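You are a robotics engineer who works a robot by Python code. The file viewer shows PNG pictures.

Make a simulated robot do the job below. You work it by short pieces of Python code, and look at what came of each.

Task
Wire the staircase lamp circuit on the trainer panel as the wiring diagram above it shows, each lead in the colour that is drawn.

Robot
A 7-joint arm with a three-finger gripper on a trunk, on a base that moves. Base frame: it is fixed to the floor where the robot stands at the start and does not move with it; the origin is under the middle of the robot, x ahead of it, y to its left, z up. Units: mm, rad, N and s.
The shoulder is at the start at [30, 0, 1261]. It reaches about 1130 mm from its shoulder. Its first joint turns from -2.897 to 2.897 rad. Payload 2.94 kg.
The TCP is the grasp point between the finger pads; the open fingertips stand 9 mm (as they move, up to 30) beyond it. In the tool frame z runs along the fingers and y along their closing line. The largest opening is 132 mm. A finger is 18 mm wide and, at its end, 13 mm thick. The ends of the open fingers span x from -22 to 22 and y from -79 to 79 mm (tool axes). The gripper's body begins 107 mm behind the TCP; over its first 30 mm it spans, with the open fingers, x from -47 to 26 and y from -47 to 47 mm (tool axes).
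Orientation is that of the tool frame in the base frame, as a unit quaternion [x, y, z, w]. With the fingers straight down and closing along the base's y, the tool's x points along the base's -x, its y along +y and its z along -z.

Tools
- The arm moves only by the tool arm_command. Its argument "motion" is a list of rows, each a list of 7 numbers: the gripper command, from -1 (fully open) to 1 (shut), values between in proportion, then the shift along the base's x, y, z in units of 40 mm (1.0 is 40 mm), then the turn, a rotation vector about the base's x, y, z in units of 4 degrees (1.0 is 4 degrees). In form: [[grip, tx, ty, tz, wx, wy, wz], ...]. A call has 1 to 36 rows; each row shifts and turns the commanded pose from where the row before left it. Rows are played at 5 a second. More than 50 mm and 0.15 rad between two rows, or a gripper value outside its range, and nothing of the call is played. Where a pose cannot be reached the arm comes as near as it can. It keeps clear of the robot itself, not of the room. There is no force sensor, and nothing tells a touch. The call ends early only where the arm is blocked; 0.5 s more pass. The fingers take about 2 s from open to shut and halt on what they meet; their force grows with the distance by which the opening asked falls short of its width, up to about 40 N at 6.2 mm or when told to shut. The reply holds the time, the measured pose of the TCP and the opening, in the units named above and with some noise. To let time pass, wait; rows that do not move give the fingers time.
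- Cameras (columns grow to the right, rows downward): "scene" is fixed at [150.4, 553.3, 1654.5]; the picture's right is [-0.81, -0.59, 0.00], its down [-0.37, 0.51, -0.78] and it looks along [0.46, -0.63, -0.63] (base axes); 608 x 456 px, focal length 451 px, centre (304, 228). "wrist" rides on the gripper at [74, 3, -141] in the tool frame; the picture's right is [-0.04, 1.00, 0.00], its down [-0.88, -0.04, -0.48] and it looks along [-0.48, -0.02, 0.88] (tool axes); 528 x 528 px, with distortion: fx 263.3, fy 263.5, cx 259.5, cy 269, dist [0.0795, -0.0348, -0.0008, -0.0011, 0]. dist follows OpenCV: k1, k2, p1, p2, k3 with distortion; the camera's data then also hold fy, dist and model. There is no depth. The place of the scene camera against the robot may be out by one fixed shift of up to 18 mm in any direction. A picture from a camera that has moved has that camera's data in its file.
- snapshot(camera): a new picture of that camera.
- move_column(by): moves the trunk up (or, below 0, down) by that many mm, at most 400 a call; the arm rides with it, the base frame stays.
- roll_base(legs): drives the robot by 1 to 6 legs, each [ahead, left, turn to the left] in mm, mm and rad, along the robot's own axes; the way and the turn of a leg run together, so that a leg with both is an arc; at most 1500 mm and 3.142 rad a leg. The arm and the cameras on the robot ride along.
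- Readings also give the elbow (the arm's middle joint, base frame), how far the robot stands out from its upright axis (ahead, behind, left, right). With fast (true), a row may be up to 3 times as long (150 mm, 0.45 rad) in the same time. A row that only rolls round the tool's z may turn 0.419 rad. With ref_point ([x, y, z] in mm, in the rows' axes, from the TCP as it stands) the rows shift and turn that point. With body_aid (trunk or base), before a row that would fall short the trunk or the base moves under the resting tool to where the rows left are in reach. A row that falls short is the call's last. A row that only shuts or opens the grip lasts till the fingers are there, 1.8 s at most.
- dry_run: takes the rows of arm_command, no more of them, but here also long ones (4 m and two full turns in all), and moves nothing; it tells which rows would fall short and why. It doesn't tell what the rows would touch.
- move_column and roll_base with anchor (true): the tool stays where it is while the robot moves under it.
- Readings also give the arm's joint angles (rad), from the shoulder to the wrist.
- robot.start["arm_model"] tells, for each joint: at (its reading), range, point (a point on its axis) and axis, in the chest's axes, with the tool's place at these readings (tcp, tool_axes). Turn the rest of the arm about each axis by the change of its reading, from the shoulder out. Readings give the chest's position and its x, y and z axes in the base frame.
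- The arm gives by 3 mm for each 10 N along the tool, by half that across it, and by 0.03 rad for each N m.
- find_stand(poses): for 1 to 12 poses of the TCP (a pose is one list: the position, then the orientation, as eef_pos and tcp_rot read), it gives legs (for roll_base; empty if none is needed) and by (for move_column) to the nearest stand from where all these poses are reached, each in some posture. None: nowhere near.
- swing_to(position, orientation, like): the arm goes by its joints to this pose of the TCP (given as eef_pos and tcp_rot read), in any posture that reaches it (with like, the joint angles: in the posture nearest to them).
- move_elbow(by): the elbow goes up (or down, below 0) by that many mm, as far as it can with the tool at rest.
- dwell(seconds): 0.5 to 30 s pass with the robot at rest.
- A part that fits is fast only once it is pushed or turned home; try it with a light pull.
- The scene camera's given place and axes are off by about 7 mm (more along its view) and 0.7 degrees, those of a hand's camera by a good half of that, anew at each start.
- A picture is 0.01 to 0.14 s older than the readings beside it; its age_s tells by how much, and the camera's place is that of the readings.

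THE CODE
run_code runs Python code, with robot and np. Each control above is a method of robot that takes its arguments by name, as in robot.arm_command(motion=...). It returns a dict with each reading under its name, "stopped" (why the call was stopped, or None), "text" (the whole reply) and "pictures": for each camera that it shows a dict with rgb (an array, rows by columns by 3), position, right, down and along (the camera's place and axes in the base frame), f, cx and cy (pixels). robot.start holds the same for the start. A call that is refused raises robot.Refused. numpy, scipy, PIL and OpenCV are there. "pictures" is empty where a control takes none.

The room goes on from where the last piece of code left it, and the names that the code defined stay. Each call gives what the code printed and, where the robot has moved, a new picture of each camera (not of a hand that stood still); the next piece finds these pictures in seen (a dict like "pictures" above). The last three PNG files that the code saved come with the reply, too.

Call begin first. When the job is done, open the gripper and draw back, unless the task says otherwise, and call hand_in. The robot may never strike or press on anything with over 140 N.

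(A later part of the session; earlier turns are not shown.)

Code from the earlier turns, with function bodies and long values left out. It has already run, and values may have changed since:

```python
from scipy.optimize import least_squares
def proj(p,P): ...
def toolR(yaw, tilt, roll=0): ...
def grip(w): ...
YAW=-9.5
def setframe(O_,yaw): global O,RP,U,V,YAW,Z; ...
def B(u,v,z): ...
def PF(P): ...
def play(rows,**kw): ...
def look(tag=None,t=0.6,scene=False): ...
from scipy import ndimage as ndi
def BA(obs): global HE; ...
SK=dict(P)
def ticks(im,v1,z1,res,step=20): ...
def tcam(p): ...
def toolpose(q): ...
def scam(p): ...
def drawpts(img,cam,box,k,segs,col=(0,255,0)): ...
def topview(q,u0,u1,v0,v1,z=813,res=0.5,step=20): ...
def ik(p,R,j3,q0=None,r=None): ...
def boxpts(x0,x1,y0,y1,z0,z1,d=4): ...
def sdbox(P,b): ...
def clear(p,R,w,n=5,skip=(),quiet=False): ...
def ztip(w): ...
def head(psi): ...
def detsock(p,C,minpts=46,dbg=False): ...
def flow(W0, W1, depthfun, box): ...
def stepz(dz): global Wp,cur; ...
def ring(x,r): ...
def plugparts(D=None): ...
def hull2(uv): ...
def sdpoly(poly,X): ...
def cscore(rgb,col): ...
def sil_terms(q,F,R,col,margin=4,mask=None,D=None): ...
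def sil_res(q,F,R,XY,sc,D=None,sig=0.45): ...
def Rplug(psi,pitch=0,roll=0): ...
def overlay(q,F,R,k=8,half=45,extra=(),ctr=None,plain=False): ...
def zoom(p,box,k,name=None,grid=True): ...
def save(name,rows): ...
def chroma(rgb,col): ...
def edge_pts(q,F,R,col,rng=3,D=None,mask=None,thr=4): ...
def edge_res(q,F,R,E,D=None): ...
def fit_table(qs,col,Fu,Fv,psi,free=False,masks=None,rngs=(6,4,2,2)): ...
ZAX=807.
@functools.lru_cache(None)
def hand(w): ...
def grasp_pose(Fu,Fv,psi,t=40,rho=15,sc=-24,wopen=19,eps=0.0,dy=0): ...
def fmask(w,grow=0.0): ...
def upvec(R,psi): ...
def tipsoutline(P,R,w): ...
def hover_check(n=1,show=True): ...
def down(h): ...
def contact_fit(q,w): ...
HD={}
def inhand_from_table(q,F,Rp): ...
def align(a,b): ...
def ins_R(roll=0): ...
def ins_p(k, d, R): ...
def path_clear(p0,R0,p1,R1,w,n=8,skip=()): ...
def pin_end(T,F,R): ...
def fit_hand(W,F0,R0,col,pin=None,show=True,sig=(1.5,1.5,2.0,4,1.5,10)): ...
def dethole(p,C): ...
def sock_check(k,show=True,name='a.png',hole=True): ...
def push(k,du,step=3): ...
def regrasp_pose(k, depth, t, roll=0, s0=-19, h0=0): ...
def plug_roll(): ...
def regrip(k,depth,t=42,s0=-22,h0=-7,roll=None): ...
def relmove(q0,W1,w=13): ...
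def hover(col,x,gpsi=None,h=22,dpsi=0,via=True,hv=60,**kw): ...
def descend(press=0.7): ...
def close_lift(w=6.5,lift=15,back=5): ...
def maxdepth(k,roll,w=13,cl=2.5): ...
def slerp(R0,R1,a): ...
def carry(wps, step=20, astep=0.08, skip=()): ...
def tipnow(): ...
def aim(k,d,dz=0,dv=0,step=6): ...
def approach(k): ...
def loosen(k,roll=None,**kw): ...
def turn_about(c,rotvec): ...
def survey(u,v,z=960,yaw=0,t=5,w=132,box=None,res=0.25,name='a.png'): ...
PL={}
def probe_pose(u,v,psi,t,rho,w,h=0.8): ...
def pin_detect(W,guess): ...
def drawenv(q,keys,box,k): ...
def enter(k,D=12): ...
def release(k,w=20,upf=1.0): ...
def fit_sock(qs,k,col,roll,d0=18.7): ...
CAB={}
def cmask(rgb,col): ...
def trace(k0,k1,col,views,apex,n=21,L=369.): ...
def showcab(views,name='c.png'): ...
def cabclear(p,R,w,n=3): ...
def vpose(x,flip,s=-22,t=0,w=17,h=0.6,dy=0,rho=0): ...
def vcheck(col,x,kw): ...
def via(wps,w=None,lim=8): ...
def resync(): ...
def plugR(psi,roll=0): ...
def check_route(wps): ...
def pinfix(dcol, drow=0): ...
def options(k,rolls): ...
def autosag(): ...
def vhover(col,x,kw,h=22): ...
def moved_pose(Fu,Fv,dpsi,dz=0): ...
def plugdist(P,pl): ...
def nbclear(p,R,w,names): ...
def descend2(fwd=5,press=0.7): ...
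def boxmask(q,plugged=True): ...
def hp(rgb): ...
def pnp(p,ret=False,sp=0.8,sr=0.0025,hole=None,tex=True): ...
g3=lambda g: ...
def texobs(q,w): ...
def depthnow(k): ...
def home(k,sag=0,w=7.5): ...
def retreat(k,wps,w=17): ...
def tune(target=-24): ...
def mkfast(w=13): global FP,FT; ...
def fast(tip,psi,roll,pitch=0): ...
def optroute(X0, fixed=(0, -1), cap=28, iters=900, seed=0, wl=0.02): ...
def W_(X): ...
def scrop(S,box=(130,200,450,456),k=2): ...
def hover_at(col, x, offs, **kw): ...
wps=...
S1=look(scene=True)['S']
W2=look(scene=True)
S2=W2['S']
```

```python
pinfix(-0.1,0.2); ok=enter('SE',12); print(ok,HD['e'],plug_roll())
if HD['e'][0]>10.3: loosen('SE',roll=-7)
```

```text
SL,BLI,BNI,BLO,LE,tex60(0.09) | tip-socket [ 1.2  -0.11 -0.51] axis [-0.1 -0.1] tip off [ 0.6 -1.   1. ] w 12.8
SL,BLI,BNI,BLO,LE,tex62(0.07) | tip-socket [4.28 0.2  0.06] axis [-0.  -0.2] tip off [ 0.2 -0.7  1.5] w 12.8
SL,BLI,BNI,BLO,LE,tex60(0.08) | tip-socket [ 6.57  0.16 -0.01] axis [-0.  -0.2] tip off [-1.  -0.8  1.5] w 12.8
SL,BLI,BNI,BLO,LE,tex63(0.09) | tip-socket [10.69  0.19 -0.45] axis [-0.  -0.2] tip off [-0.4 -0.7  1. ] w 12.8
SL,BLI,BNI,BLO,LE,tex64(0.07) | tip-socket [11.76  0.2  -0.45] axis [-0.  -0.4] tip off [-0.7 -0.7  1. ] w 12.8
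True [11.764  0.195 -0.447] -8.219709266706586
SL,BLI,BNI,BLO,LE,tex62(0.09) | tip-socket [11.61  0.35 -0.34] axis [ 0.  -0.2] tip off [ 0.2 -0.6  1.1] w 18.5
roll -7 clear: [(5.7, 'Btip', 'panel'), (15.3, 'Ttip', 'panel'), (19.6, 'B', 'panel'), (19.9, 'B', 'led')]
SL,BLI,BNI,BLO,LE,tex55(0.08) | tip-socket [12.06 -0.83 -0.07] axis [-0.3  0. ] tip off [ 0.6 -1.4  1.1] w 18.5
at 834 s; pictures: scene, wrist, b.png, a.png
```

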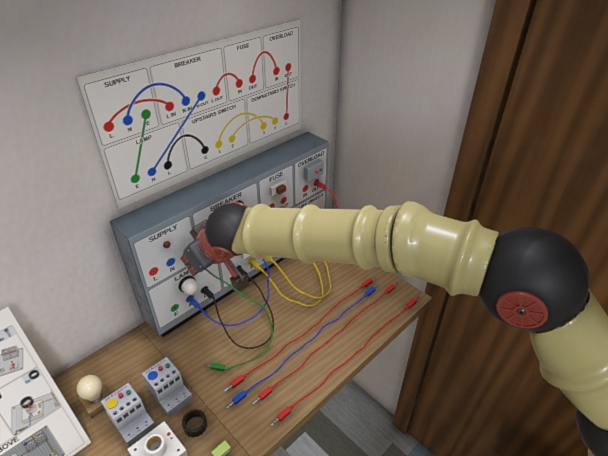

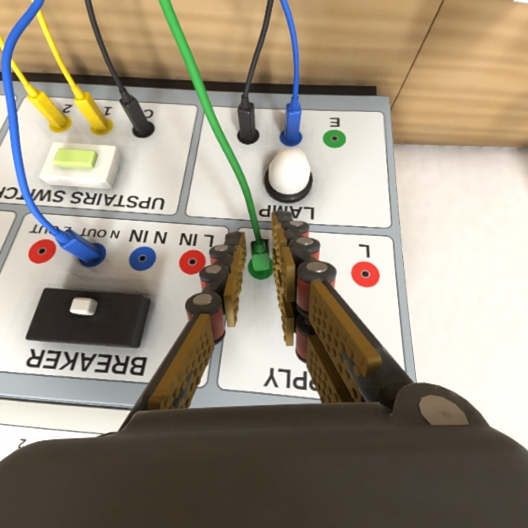

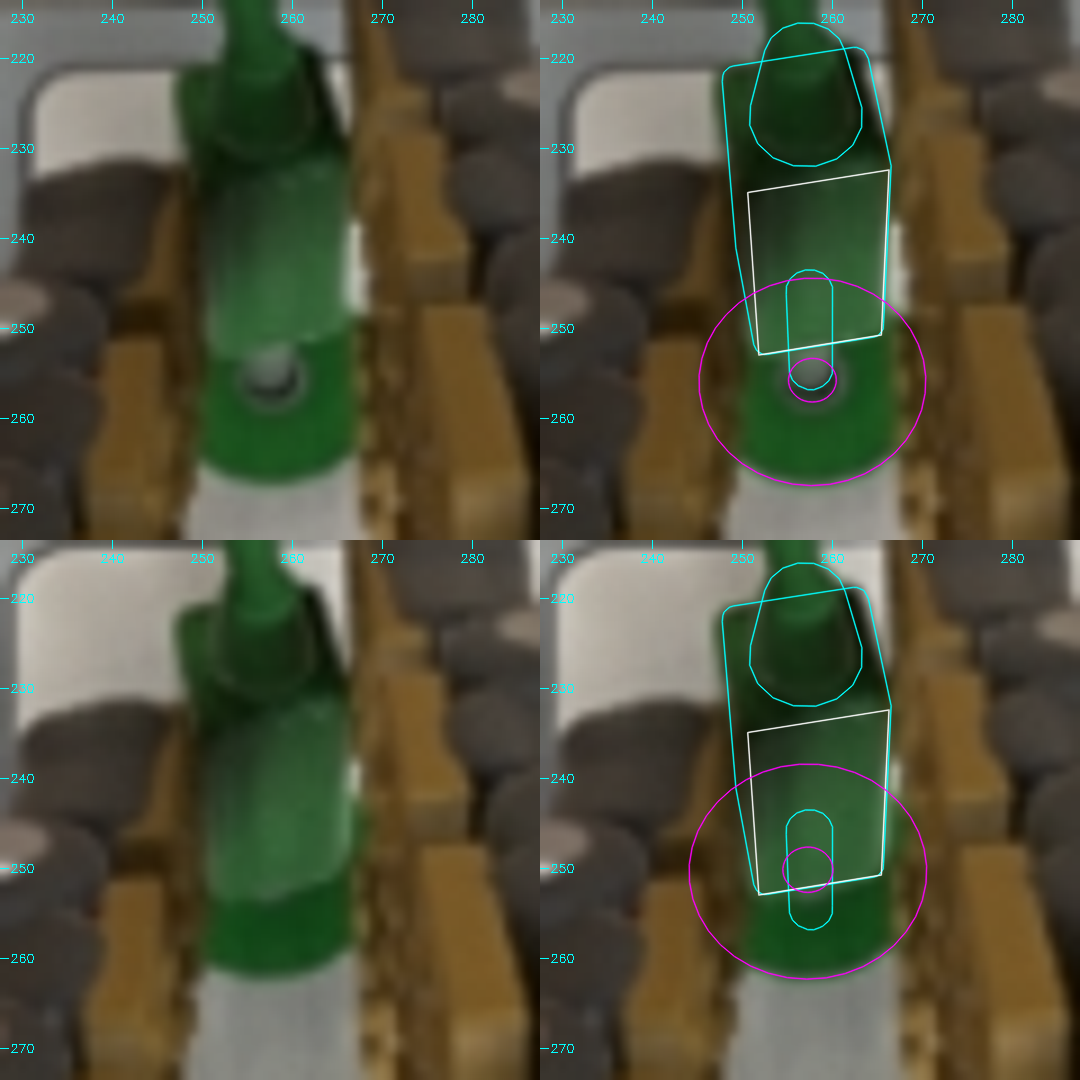

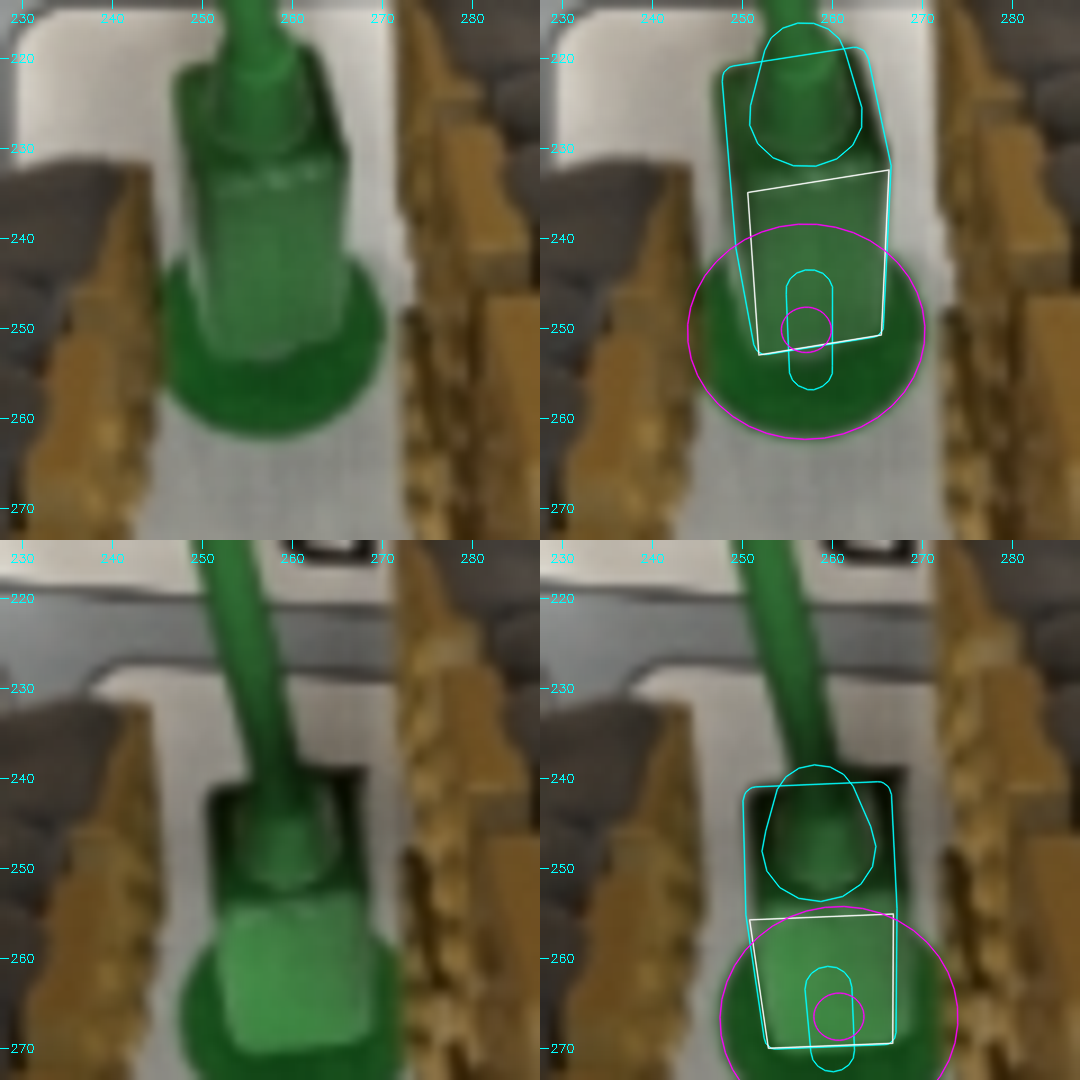

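```python
print(home('SE',sag=1.5))
rows=retreat('SE',[(-14,1,11),(-45,15,35),(-90,50,40)],w=20)
```

```text
SL,BLI,BNI,BLO,LE,tex58(0.07) | tip-socket [12.04 -0.33  0.39] axis [-0.6 -1.6] tip off [ 0.6 -1.7  1.8] w 11.9
SL,BLI,BNI,BLO,LE,tex54(0.09) | tip-socket [18.31 -0.14  0.14] axis [-0.8 -2.1] tip off [-5.2 -1.5  1.5] w 11.9
push log (asked, moved) [(3.0, 0.9), (6.0, 2.1), (8.0, 5.2), (10.0, 6.3), (12.0, 6.3)] depth 12.0 -> 18.3 pull moved 0.02 after 0.01 ['SL', 'BLI', 'BNI', 'BLO', 'LE', 'tex57(0.07)']
True
(-14, 1, 11) 10.1 (110, 'T', 'LN-BNO')
(-45, 15, 35) 24.1 (119, 'Ttip', 'LN-BNO')
(-90, 50, 40) 43.1 (148, 'Ttip', 'LN-BNO')
at 846 s; pictures: scene, wrist, b.png
```

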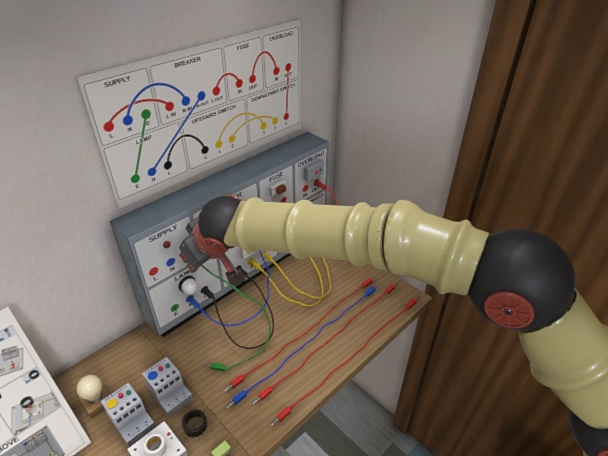

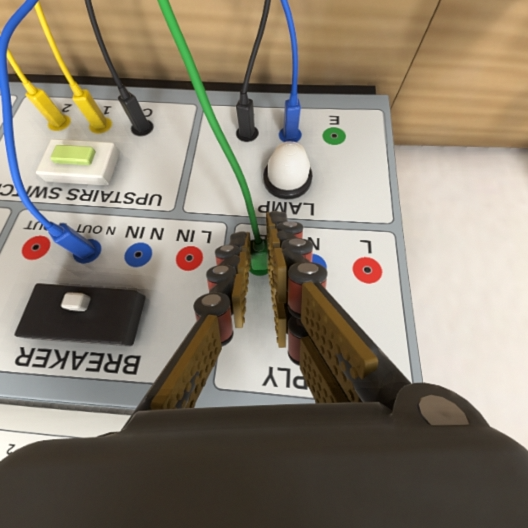

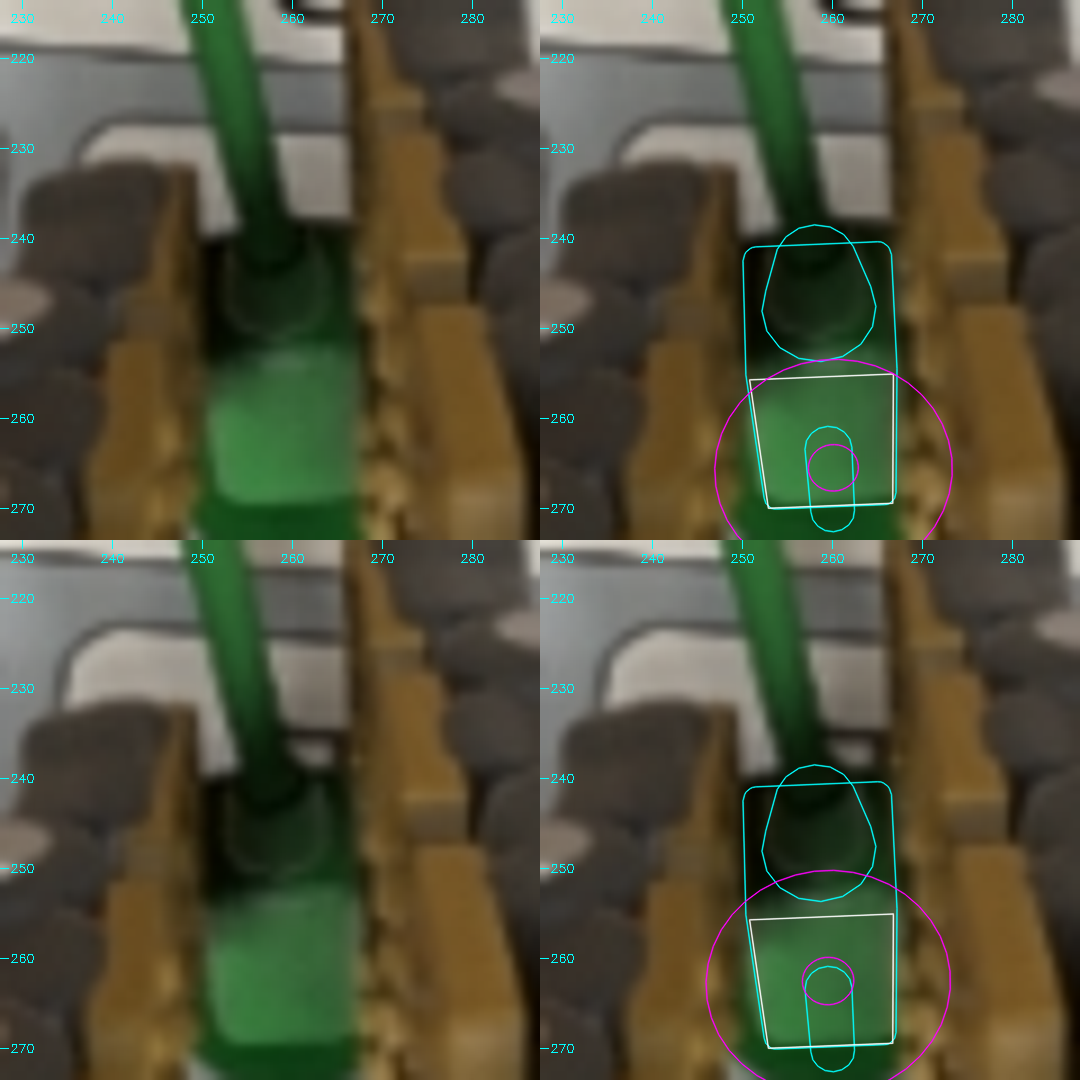

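```python
grip(20); play(rows)
via([((-215,225,1040),toolR(YAW,28,0))],20)
qa=survey(-255,225,1000,yaw=0,t=16,w=132,box=(-300,-60,60,330),res=0.3); Sa=scam(qa['S'])
```

```text
via [76.1]
['LE']
at 853 s; pictures: scene, wrist, a.png
```

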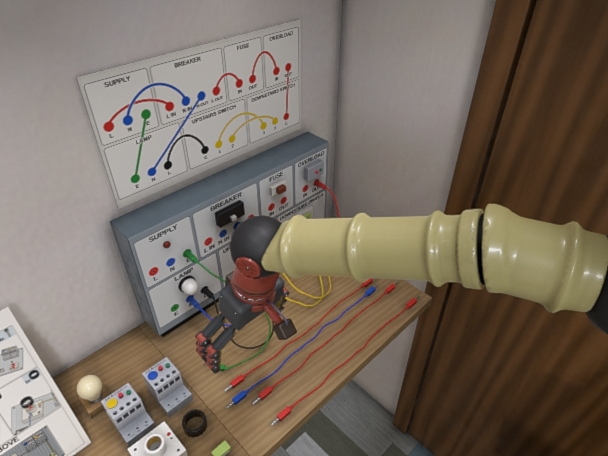

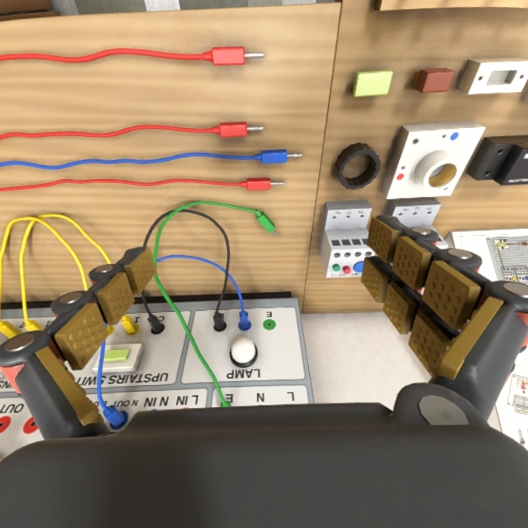

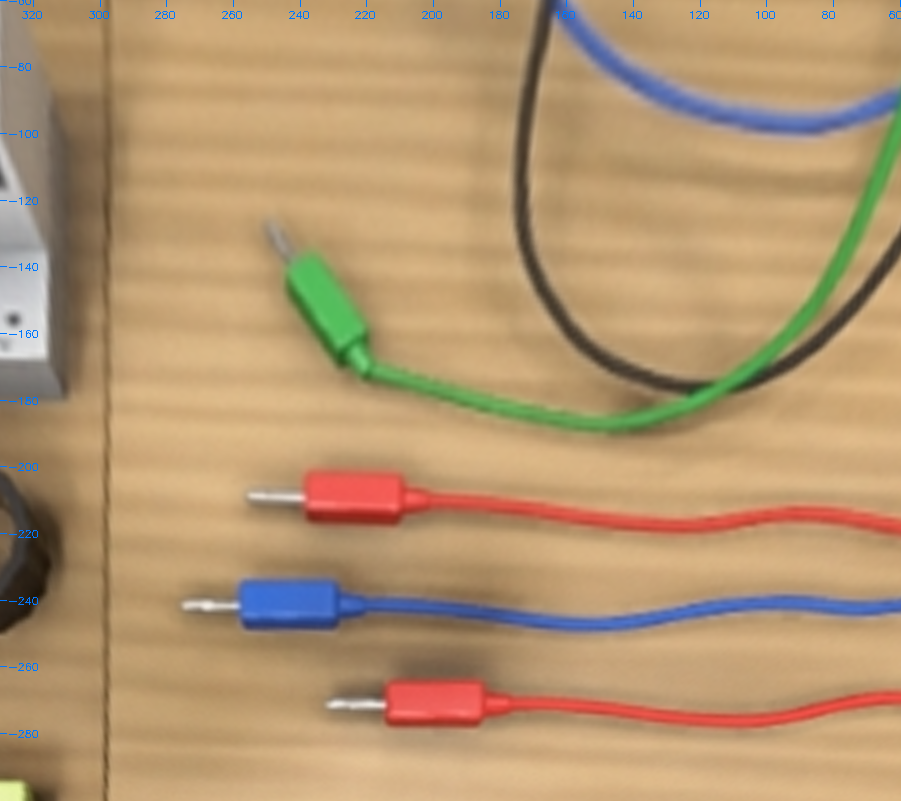

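```python
x,F,Rp,e=fit_table([qa],'green',-139,240,33,masks=[fmask(131)]); print(x,e); PL['g4L']=tuple(x)
def trace2(name,k0,pl,col,views,mid,n=21,L=369.):
    a=SK[k0]-U*38; tb=head(pl[2]); b=B(pl[0],pl[1],ZAX)-tb*38
    from scipy.interpolate import CubicSpline
    P=CubicSpline([0,.5,1],[a,B(*mid),b],bc_type=((1,-U*350),(1,tb*200)))(np.linspace(0,1,n))
    DT=[(q,ndi.distance_transform_edt(~cmask(q['rgb'],col)),(fmask(q['r']['grip_width']) if 'r' in q else None)) for q in views]
    def f(x,fs):
        P=np.vstack([a,x.reshape(-1,3),b]);M=np.vstack([P,(P[1:]+P[:-1])/2]);o=[]
        for q,d,m in DT:
            uv=proj(q,M);ins=(uv[:,0]>0)&(uv[:,0]<d.shape[1]-1)&(uv[:,1]>0)&(uv[:,1]<d.shape[0]-1)&(((M-q['position'])@q['along'])>40)
            c=np.clip(uv,0,[d.shape[1]-1,d.shape[0]-1]);v=ndi.map_coordinates(d,[c[:,1],c[:,0]],order=1)
            if m is not None: ins&=m[c[:,1].astype(int),c[:,0].astype(int)]
            o.append(np.where(ins,np.sqrt(np.log1p((v/fs)**2)),0.3))
        E=np.vstack([a+U*L/(n-1),P])
        o+=[(np.linalg.norm(np.diff(P,axis=0),axis=1)-L/(n-1))*0.5,np.diff(E,2,axis=0).ravel()*0.12,np.minimum(P[:,2]-803,0)*0.5]
        return np.concatenate(o)
    x=P[1:-1].ravel()
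    for fs in(15,6,2.5): x=least_squares(f,x,args=(fs,),max_nfev=25).x
    CAB[name]=np.vstack([a,x.reshape(-1,3),b]); print(name,PF(CAB[name])[::2].round().astype(int).tolist())
qb=survey(-285,245,960,yaw=15,t=32,w=132); Sb=scam(qb['S'])
trace2('own','SE',x,'green',[qa,qb,Sb],(-165,110,900)); showcab([qa,qb,Sb]); CAB['own']=CAB['own'][:-3]
for rho in (6,10):
    pg,Rg,dep=grasp_pose(*x,t=38,rho=rho,wopen=19); print(nbclear(pg,Rg,19,['r6L'])[:1],cabclear(pg,Rg,19,3),clear(pg,Rg,19,quiet=True,skip=('table',)))
```

```text
[-138.398  239.746   34.691] (34, 0.38)
['SL', 'SN', 'BLI', 'LE']
own [[-38, 175, 1006], [-70, 166, 991], [-91, 147, 968], [-101, 128, 938], [-113, 109, 909], [-137, 93, 885], [-163, 97, 857], [-183, 116, 830], [-187, 147, 810], [-179, 183, 805], [-170, 218, 807]]
[(10.9, 'A', 'r6L')] [(18, 'T', 'LL-UC'), (26, 'Ttip', 'LL-UC'), (43, 'T', 'own')] 50.930032589900975
[(12.0, 'A', 'r6L')] [(17, 'T', 'LL-UC'), (26, 'Ttip', 'LL-UC'), (41, 'T', 'own')] 52.127002196214306
at 855 s; pictures: scene, wrist, c.png
```

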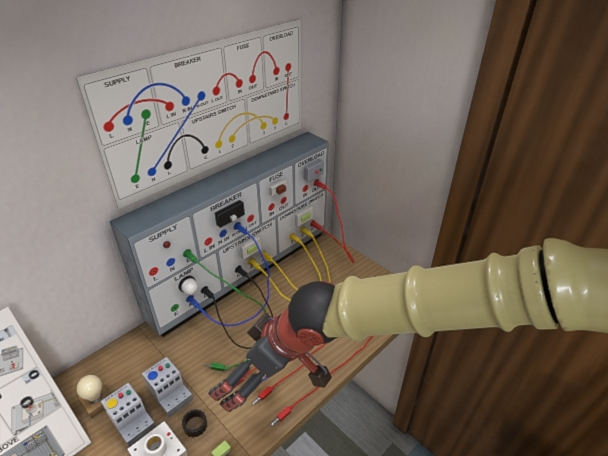

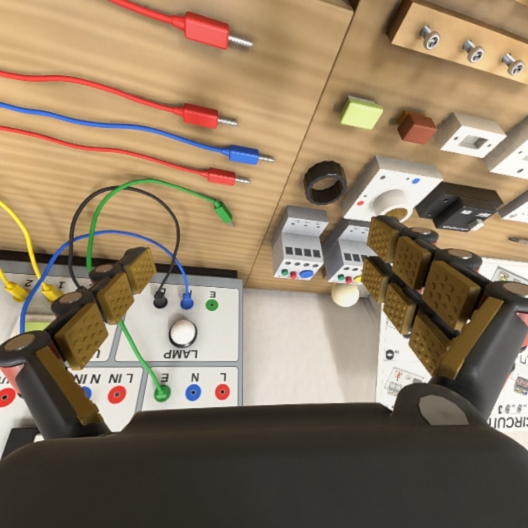

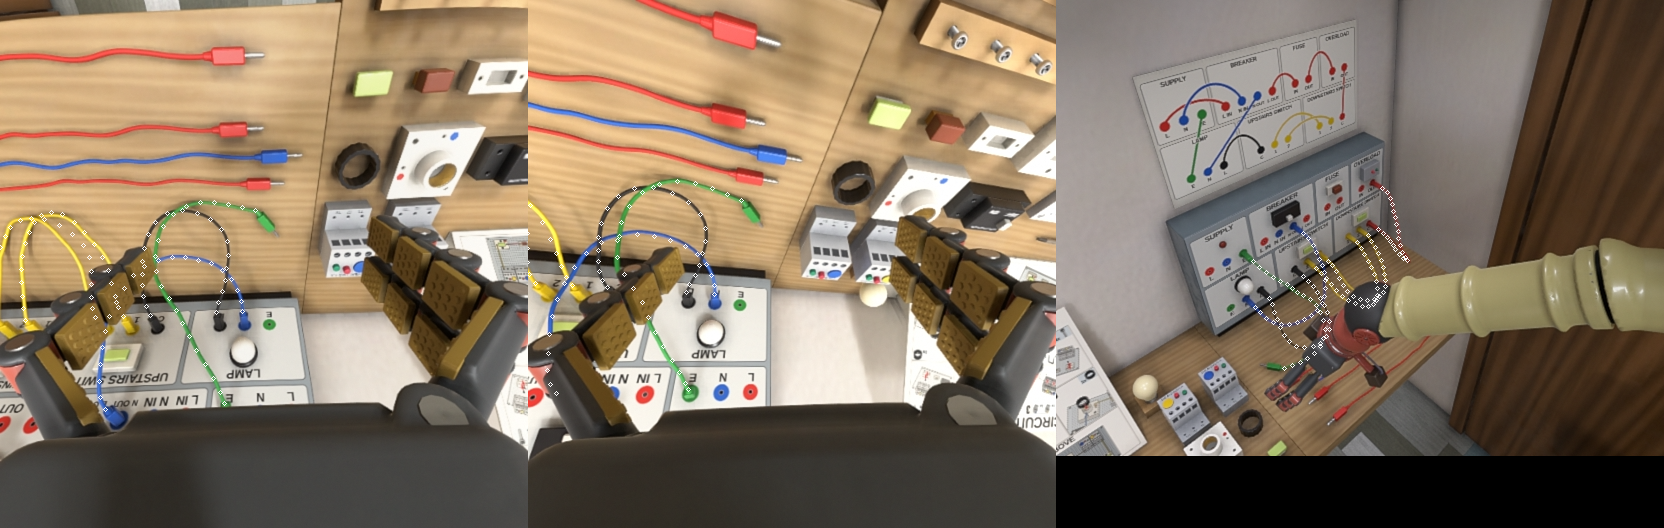

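```python
grip(19)
hover_at('green',x,[(70,30,15),(16,0,0)],t=38,rho=10,sc=-24,wopen=19)
```

```text
(70, 30, 15) 68.9 (55, 'Ttip', 'LL-UC')
(16, 0, 0) 15.8 (19, 'T', 'LL-UC')
[0.035, 0.241, 0.529, 1.494, 0.946, 0.52, -1.171]
sockets [] fit [-139.535  240.337   34.822] (61, 0.25) to go (fwd,left,up) [  0.156  -0.22  -18.561] rot [ 0.096 -0.488  0.276] off [-1.077  0.262  2.561] depth 5.4
at 860 s; pictures: scene, wrist, a.png
```

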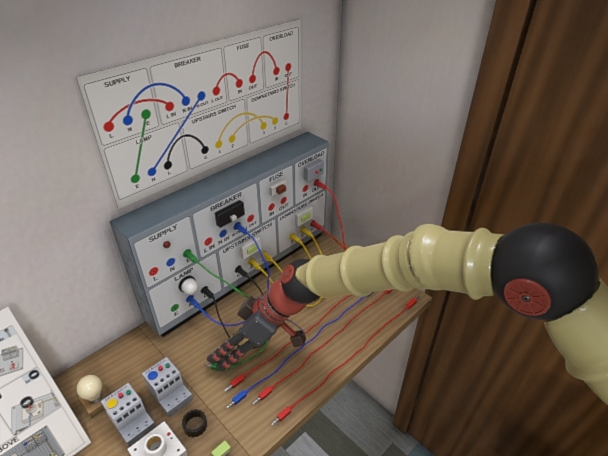

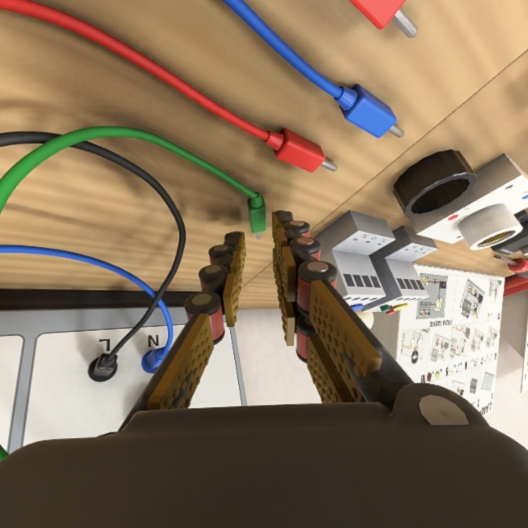

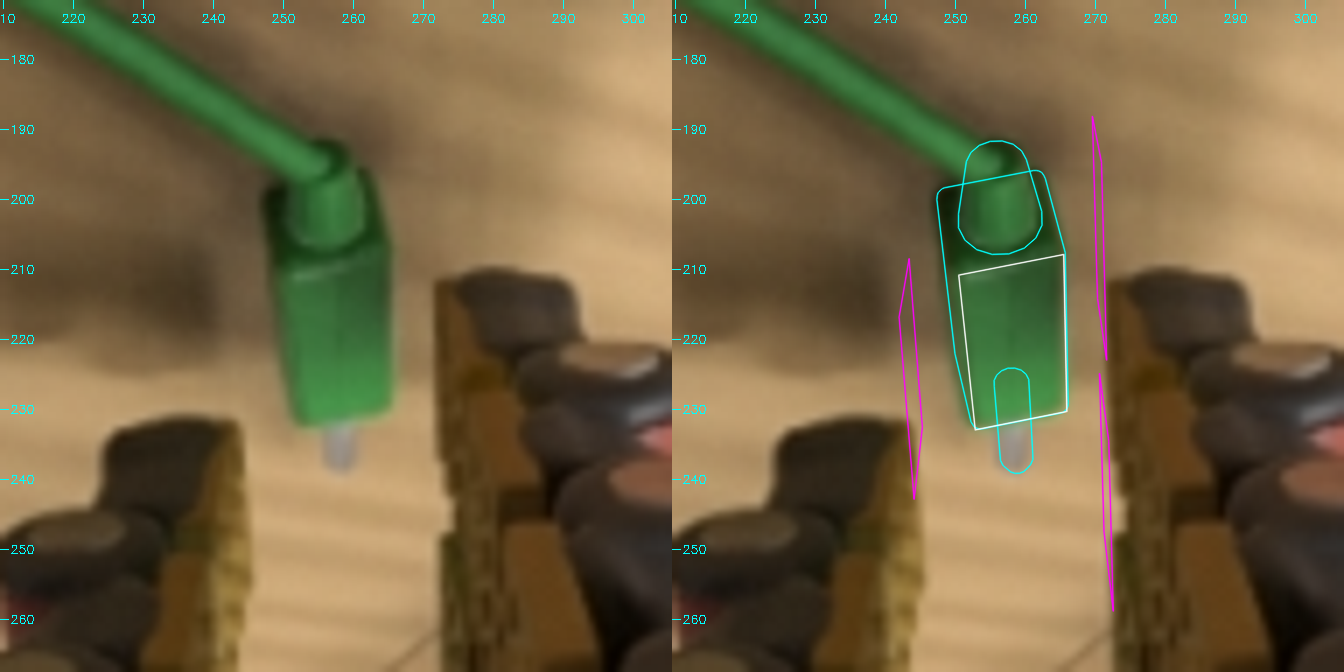

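```python
descend()
```

```text
sockets [] fit [-139.165  238.731   35.217] (57, 0.29) to go (fwd,left,up) [-0.743  0.514 -6.625] rot [-0.01   0.188  0.19 ] off [ 0.22  -1.296  1.118] depth 5.4
sockets [] fit [-137.934  240.6     34.827] (56, 0.29) to go (fwd,left,up) [ 0.776 -0.077 -0.661] rot [-0.131  0.403 -0.061] off [ 0.511 -0.152  3.148] depth 5.4
low was 0.6 fit [-138.864  239.873   34.986] (56, 0.31) sc -23.4 thumb corner above axis 0.9
w 18.8
at 863 s; pictures: scene, wrist, a.png
```

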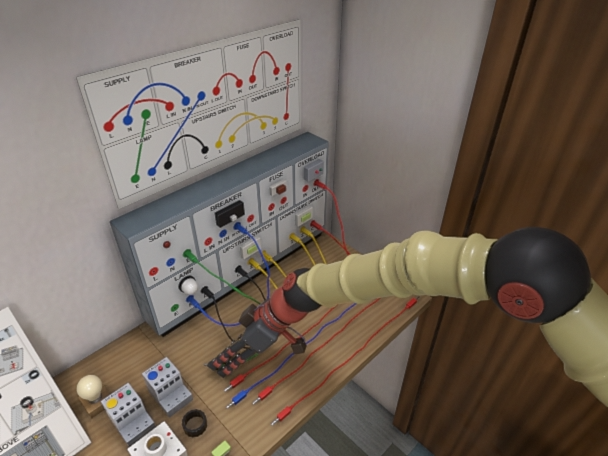

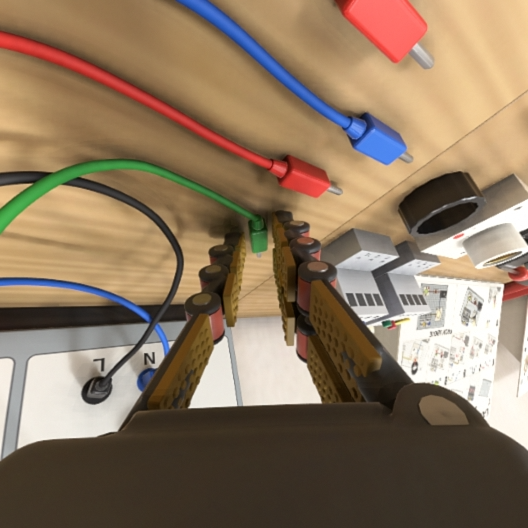

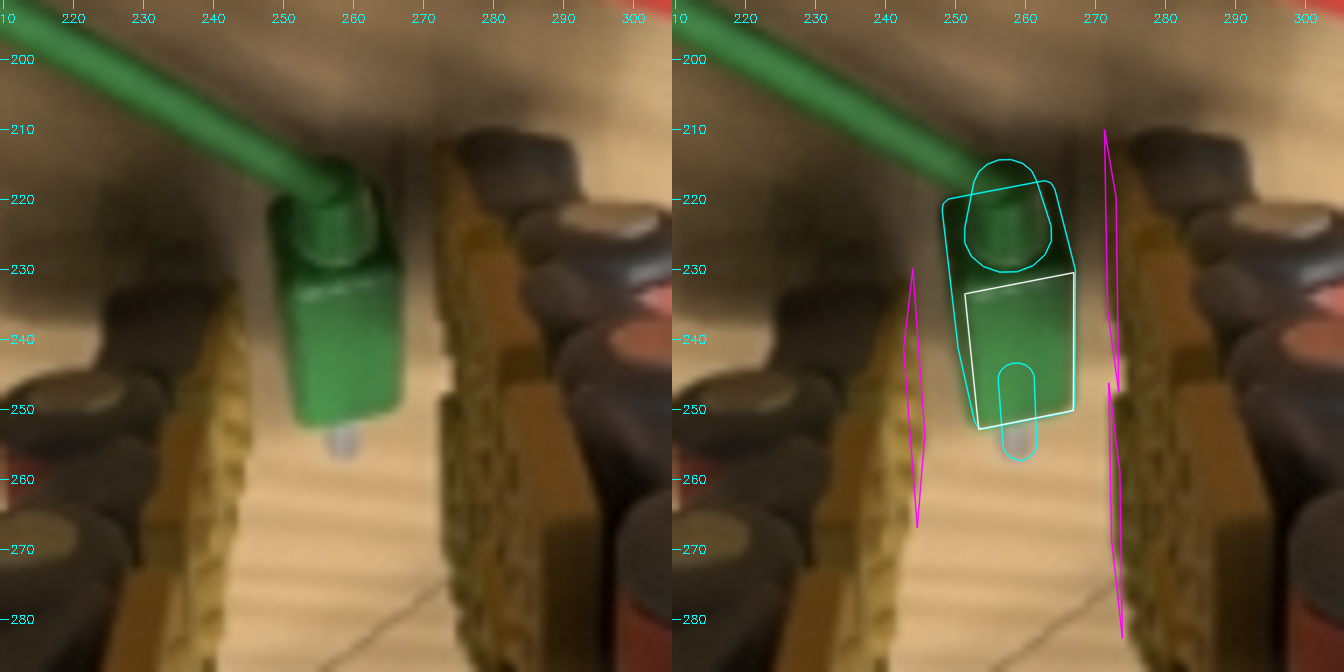

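```python
close_lift(lift=15,back=0)
del CAB['own']
for ro in (-20,-30,-40):
    R=ins_R(ro); print(ro,maxdepth('LE',ro),end=' '); clear(ins_p('LE',12,R),R,18,3)
    p,R=regrasp_pose('LE',18.7,42,ro-5,-22,-7); print('regrip',end=' '); clear(p,R,11,3); p,R=regrasp_pose('LE',11.3,42,ro-5,-22,-7); clear(p,R,18,3)
wps=[((-118,250,850),plugR(28,0)),((-95,243,872),plugR(15,-15)),((-60,235,877),plugR(4,-28)),((-28,231.7,875.8),ins_R(-32))]
check_route(wps)
```

```text
w 12.8 12.8
pin seen at [257.368 257.69 ] 0.26
in hand: change [ 0.634 -0.65  -0.4   -1.489  0.492  2.777] 58 0.37 tip [-23.832  -1.565  53.38 ] end px [257.527 257.669] tilt 38.7 yaw -1.6
-20 15.8 clear: [(6.0, 'Btip', 'panel'), (11.8, 'T', 'bulb'), (12.7, 'Ttip', 'LN')]
regrip clear: [(5.7, 'Btip', 'panel'), (10.7, 'Ttip', 'LN'), (15.3, 'Ttip', 'panel')]
clear: [(7.2, 'Ttip', 'LN'), (12.4, 'Btip', 'panel'), (17.4, 'T', 'LN')]
-30 15.8 clear: [(6.0, 'Btip', 'panel'), (14.7, 'Ttip', 'LN'), (15.3, 'Ttip', 'panel')]
regrip clear: [(5.7, 'Btip', 'panel'), (10.4, 'Ttip', 'LN'), (15.3, 'Ttip', 'panel')]
clear: [(7.1, 'Ttip', 'LN'), (12.4, 'Btip', 'panel'), (20.4, 'T', 'LN')]
-40 15.8 clear: [(6.0, 'Btip', 'panel'), (15.3, 'Ttip', 'panel'), (17.7, 'Ttip', 'LN')]
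regrip clear: [(5.7, 'Btip', 'panel'), (10.7, 'Ttip', 'LN'), (15.3, 'Ttip', 'panel')]
clear: [(7.7, 'Ttip', 'LN'), (12.4, 'Btip', 'panel'), (17.4, 'A', 'contactor')]
(-118, 250, 850) 12.6 (23, 'T', 'LL-UC')
(-95, 243, 872) 41.5 (42, 'Ttip', 'LL-UC')
(-60, 235, 877) 41.1 (47, 'Ttip', 'LN-BNO')
(-28, 231.7, 875.8) 30.8 (33, 'Ttip', 'LN-BNO')
at 866 s; pictures: scene, wrist, b.png
```

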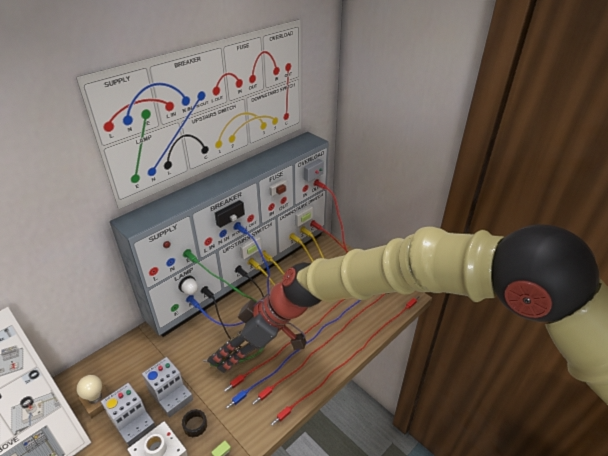

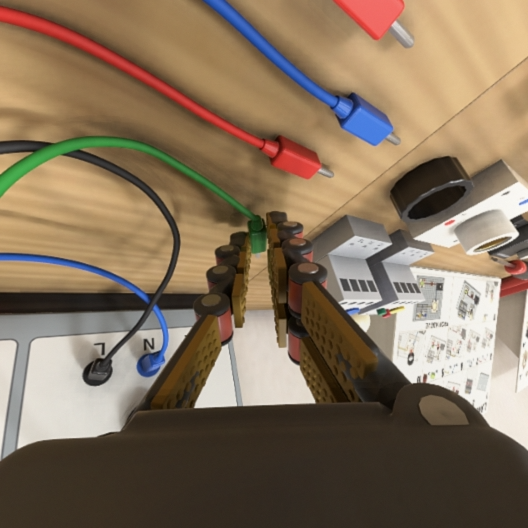

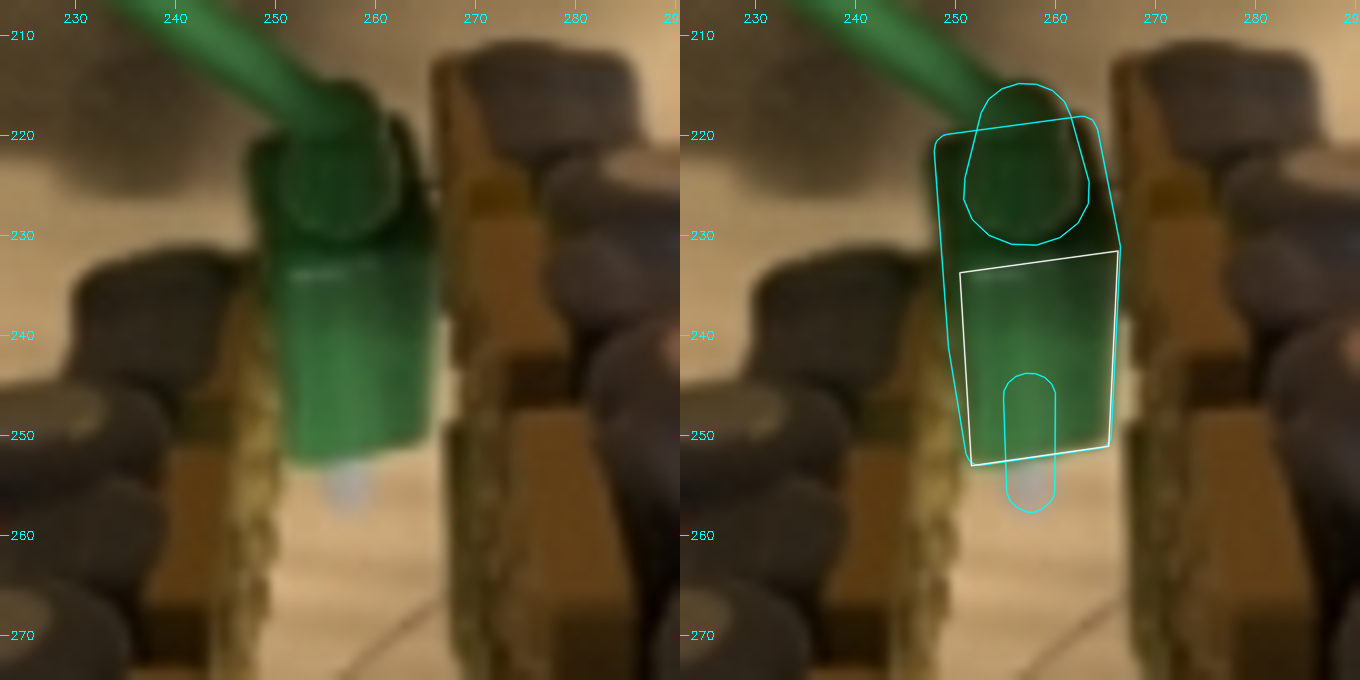

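```python
wps[-1]=((-28,231.7,875.8),ins_R(-28)); wps[-2]=((-60,235,877),plugR(4,-26))
carry(wps,step=12)
HD['k']='LE'; W=sock_check('LE',show=False)
approach('LE')
```

```text
path [12.6, 41.5, 42.5, 29.6]
[-0.323, 0.527, 0.311, 1.26, -0.979, 0.812, 0.911] 12.3
BLI,BNI,LE,tex32(0.05) | tip-socket [-28.12   0.04   0.81] axis [-0.1 -0. ] tip off [-0.1  0.1  0.8] w 12.3
BLI,LE,tex36(0.14) | tip-socket [-12.53  -0.1    0.79] axis [-0.2  0. ] tip off [ 0.4 -0.   1.6] w 12.3
BLI,LE,tex33(0.09) | tip-socket [-8.43  0.05 -0.11] axis [-0.2 -0. ] tip off [-0.1  0.   1.5] w 12.3
BLI,tex35(0.08) | tip-socket [-2.87  0.11 -0.29] axis [-0.2 -0. ] tip off [0.  0.1 1.2] w 12.3
at 875 s; pictures: scene, wrist, a.png
```

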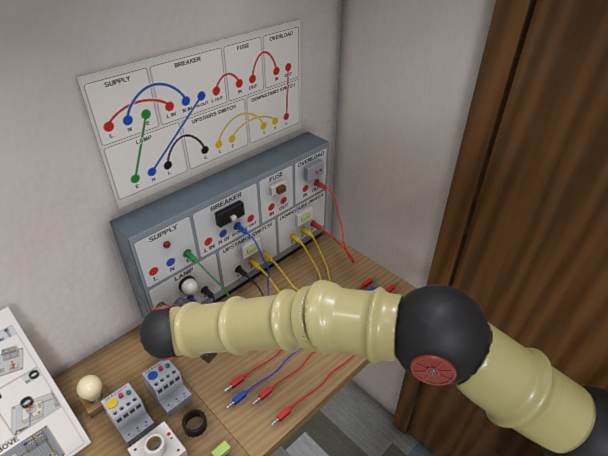

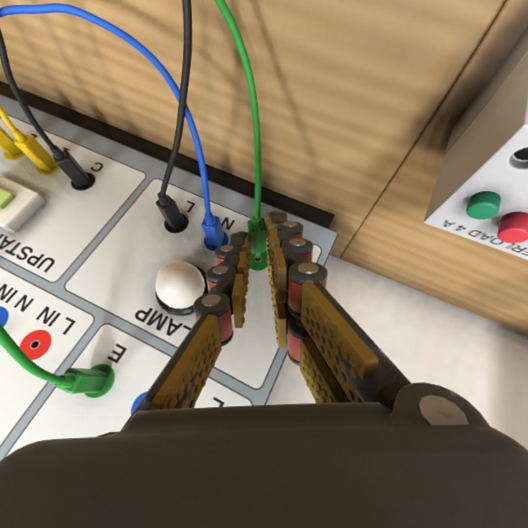

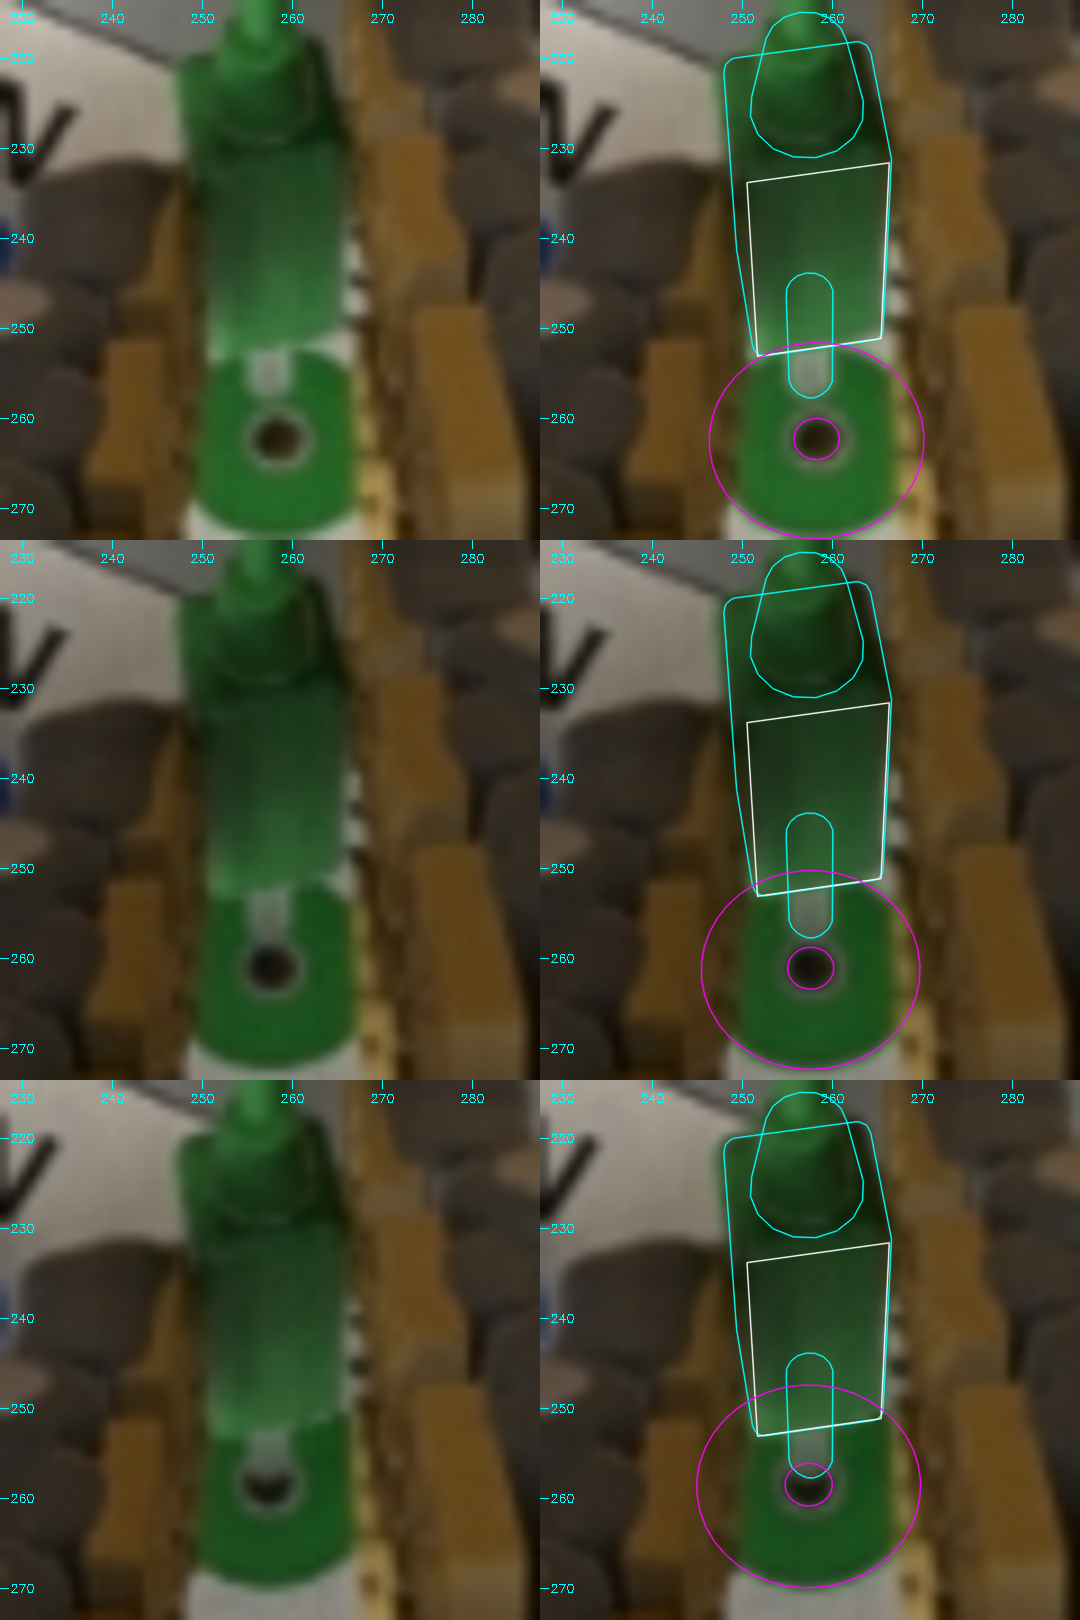

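```python
pinfix(-0.1,0.1); ok=enter('LE',12); print(ok,HD['e'],plug_roll())
if HD['e'][0]>10.3: loosen('LE',roll=-32)
```

```text
BLI,tex36(0.09) | tip-socket [ 1.31 -0.4   0.  ] axis [-0.2 -0.1] tip off [ 0.4 -0.3  1.2] w 12.3
BLI,tex34(0.08) | tip-socket [ 4.48 -0.04  0.04] axis [-0.1 -0. ] tip off [0.  0.1 1.2] w 12.3
BLI,tex27(0.10) | tip-socket [6.56 0.03 0.09] axis [-0.2 -0.2] tip off [-1.4  0.2  1.3] w 12.3
BLI,tex30(0.08) | tip-socket [10.63  0.06  0.11] axis [-0.2 -0.2] tip off [-0.8  0.2  1.3] w 12.3
BLI,tex31(0.09) | tip-socket [11.84  0.04  0.12] axis [-0.2 -0.2] tip off [-1.   0.2  1.3] w 12.3
True [11.836  0.04   0.119] -35.140501984539405
BLI,tex28(0.09) | tip-socket [11.85  0.32  0.35] axis [-0.3 -0.1] tip off [0.1 0.4 1.5] w 18.1
roll -32 clear: [(5.7, 'Btip', 'panel'), (10.4, 'Ttip', 'LN'), (15.3, 'Ttip', 'panel'), (18.9, 'T', 'LN')]
BLI,tex30(0.07) | tip-socket [11.8  -0.63  0.18] axis [-0.2 -0.1] tip off [ 0.1 -0.2  1.7] w 18.1
at 885 s; pictures: scene, wrist, b.png, a.png
```

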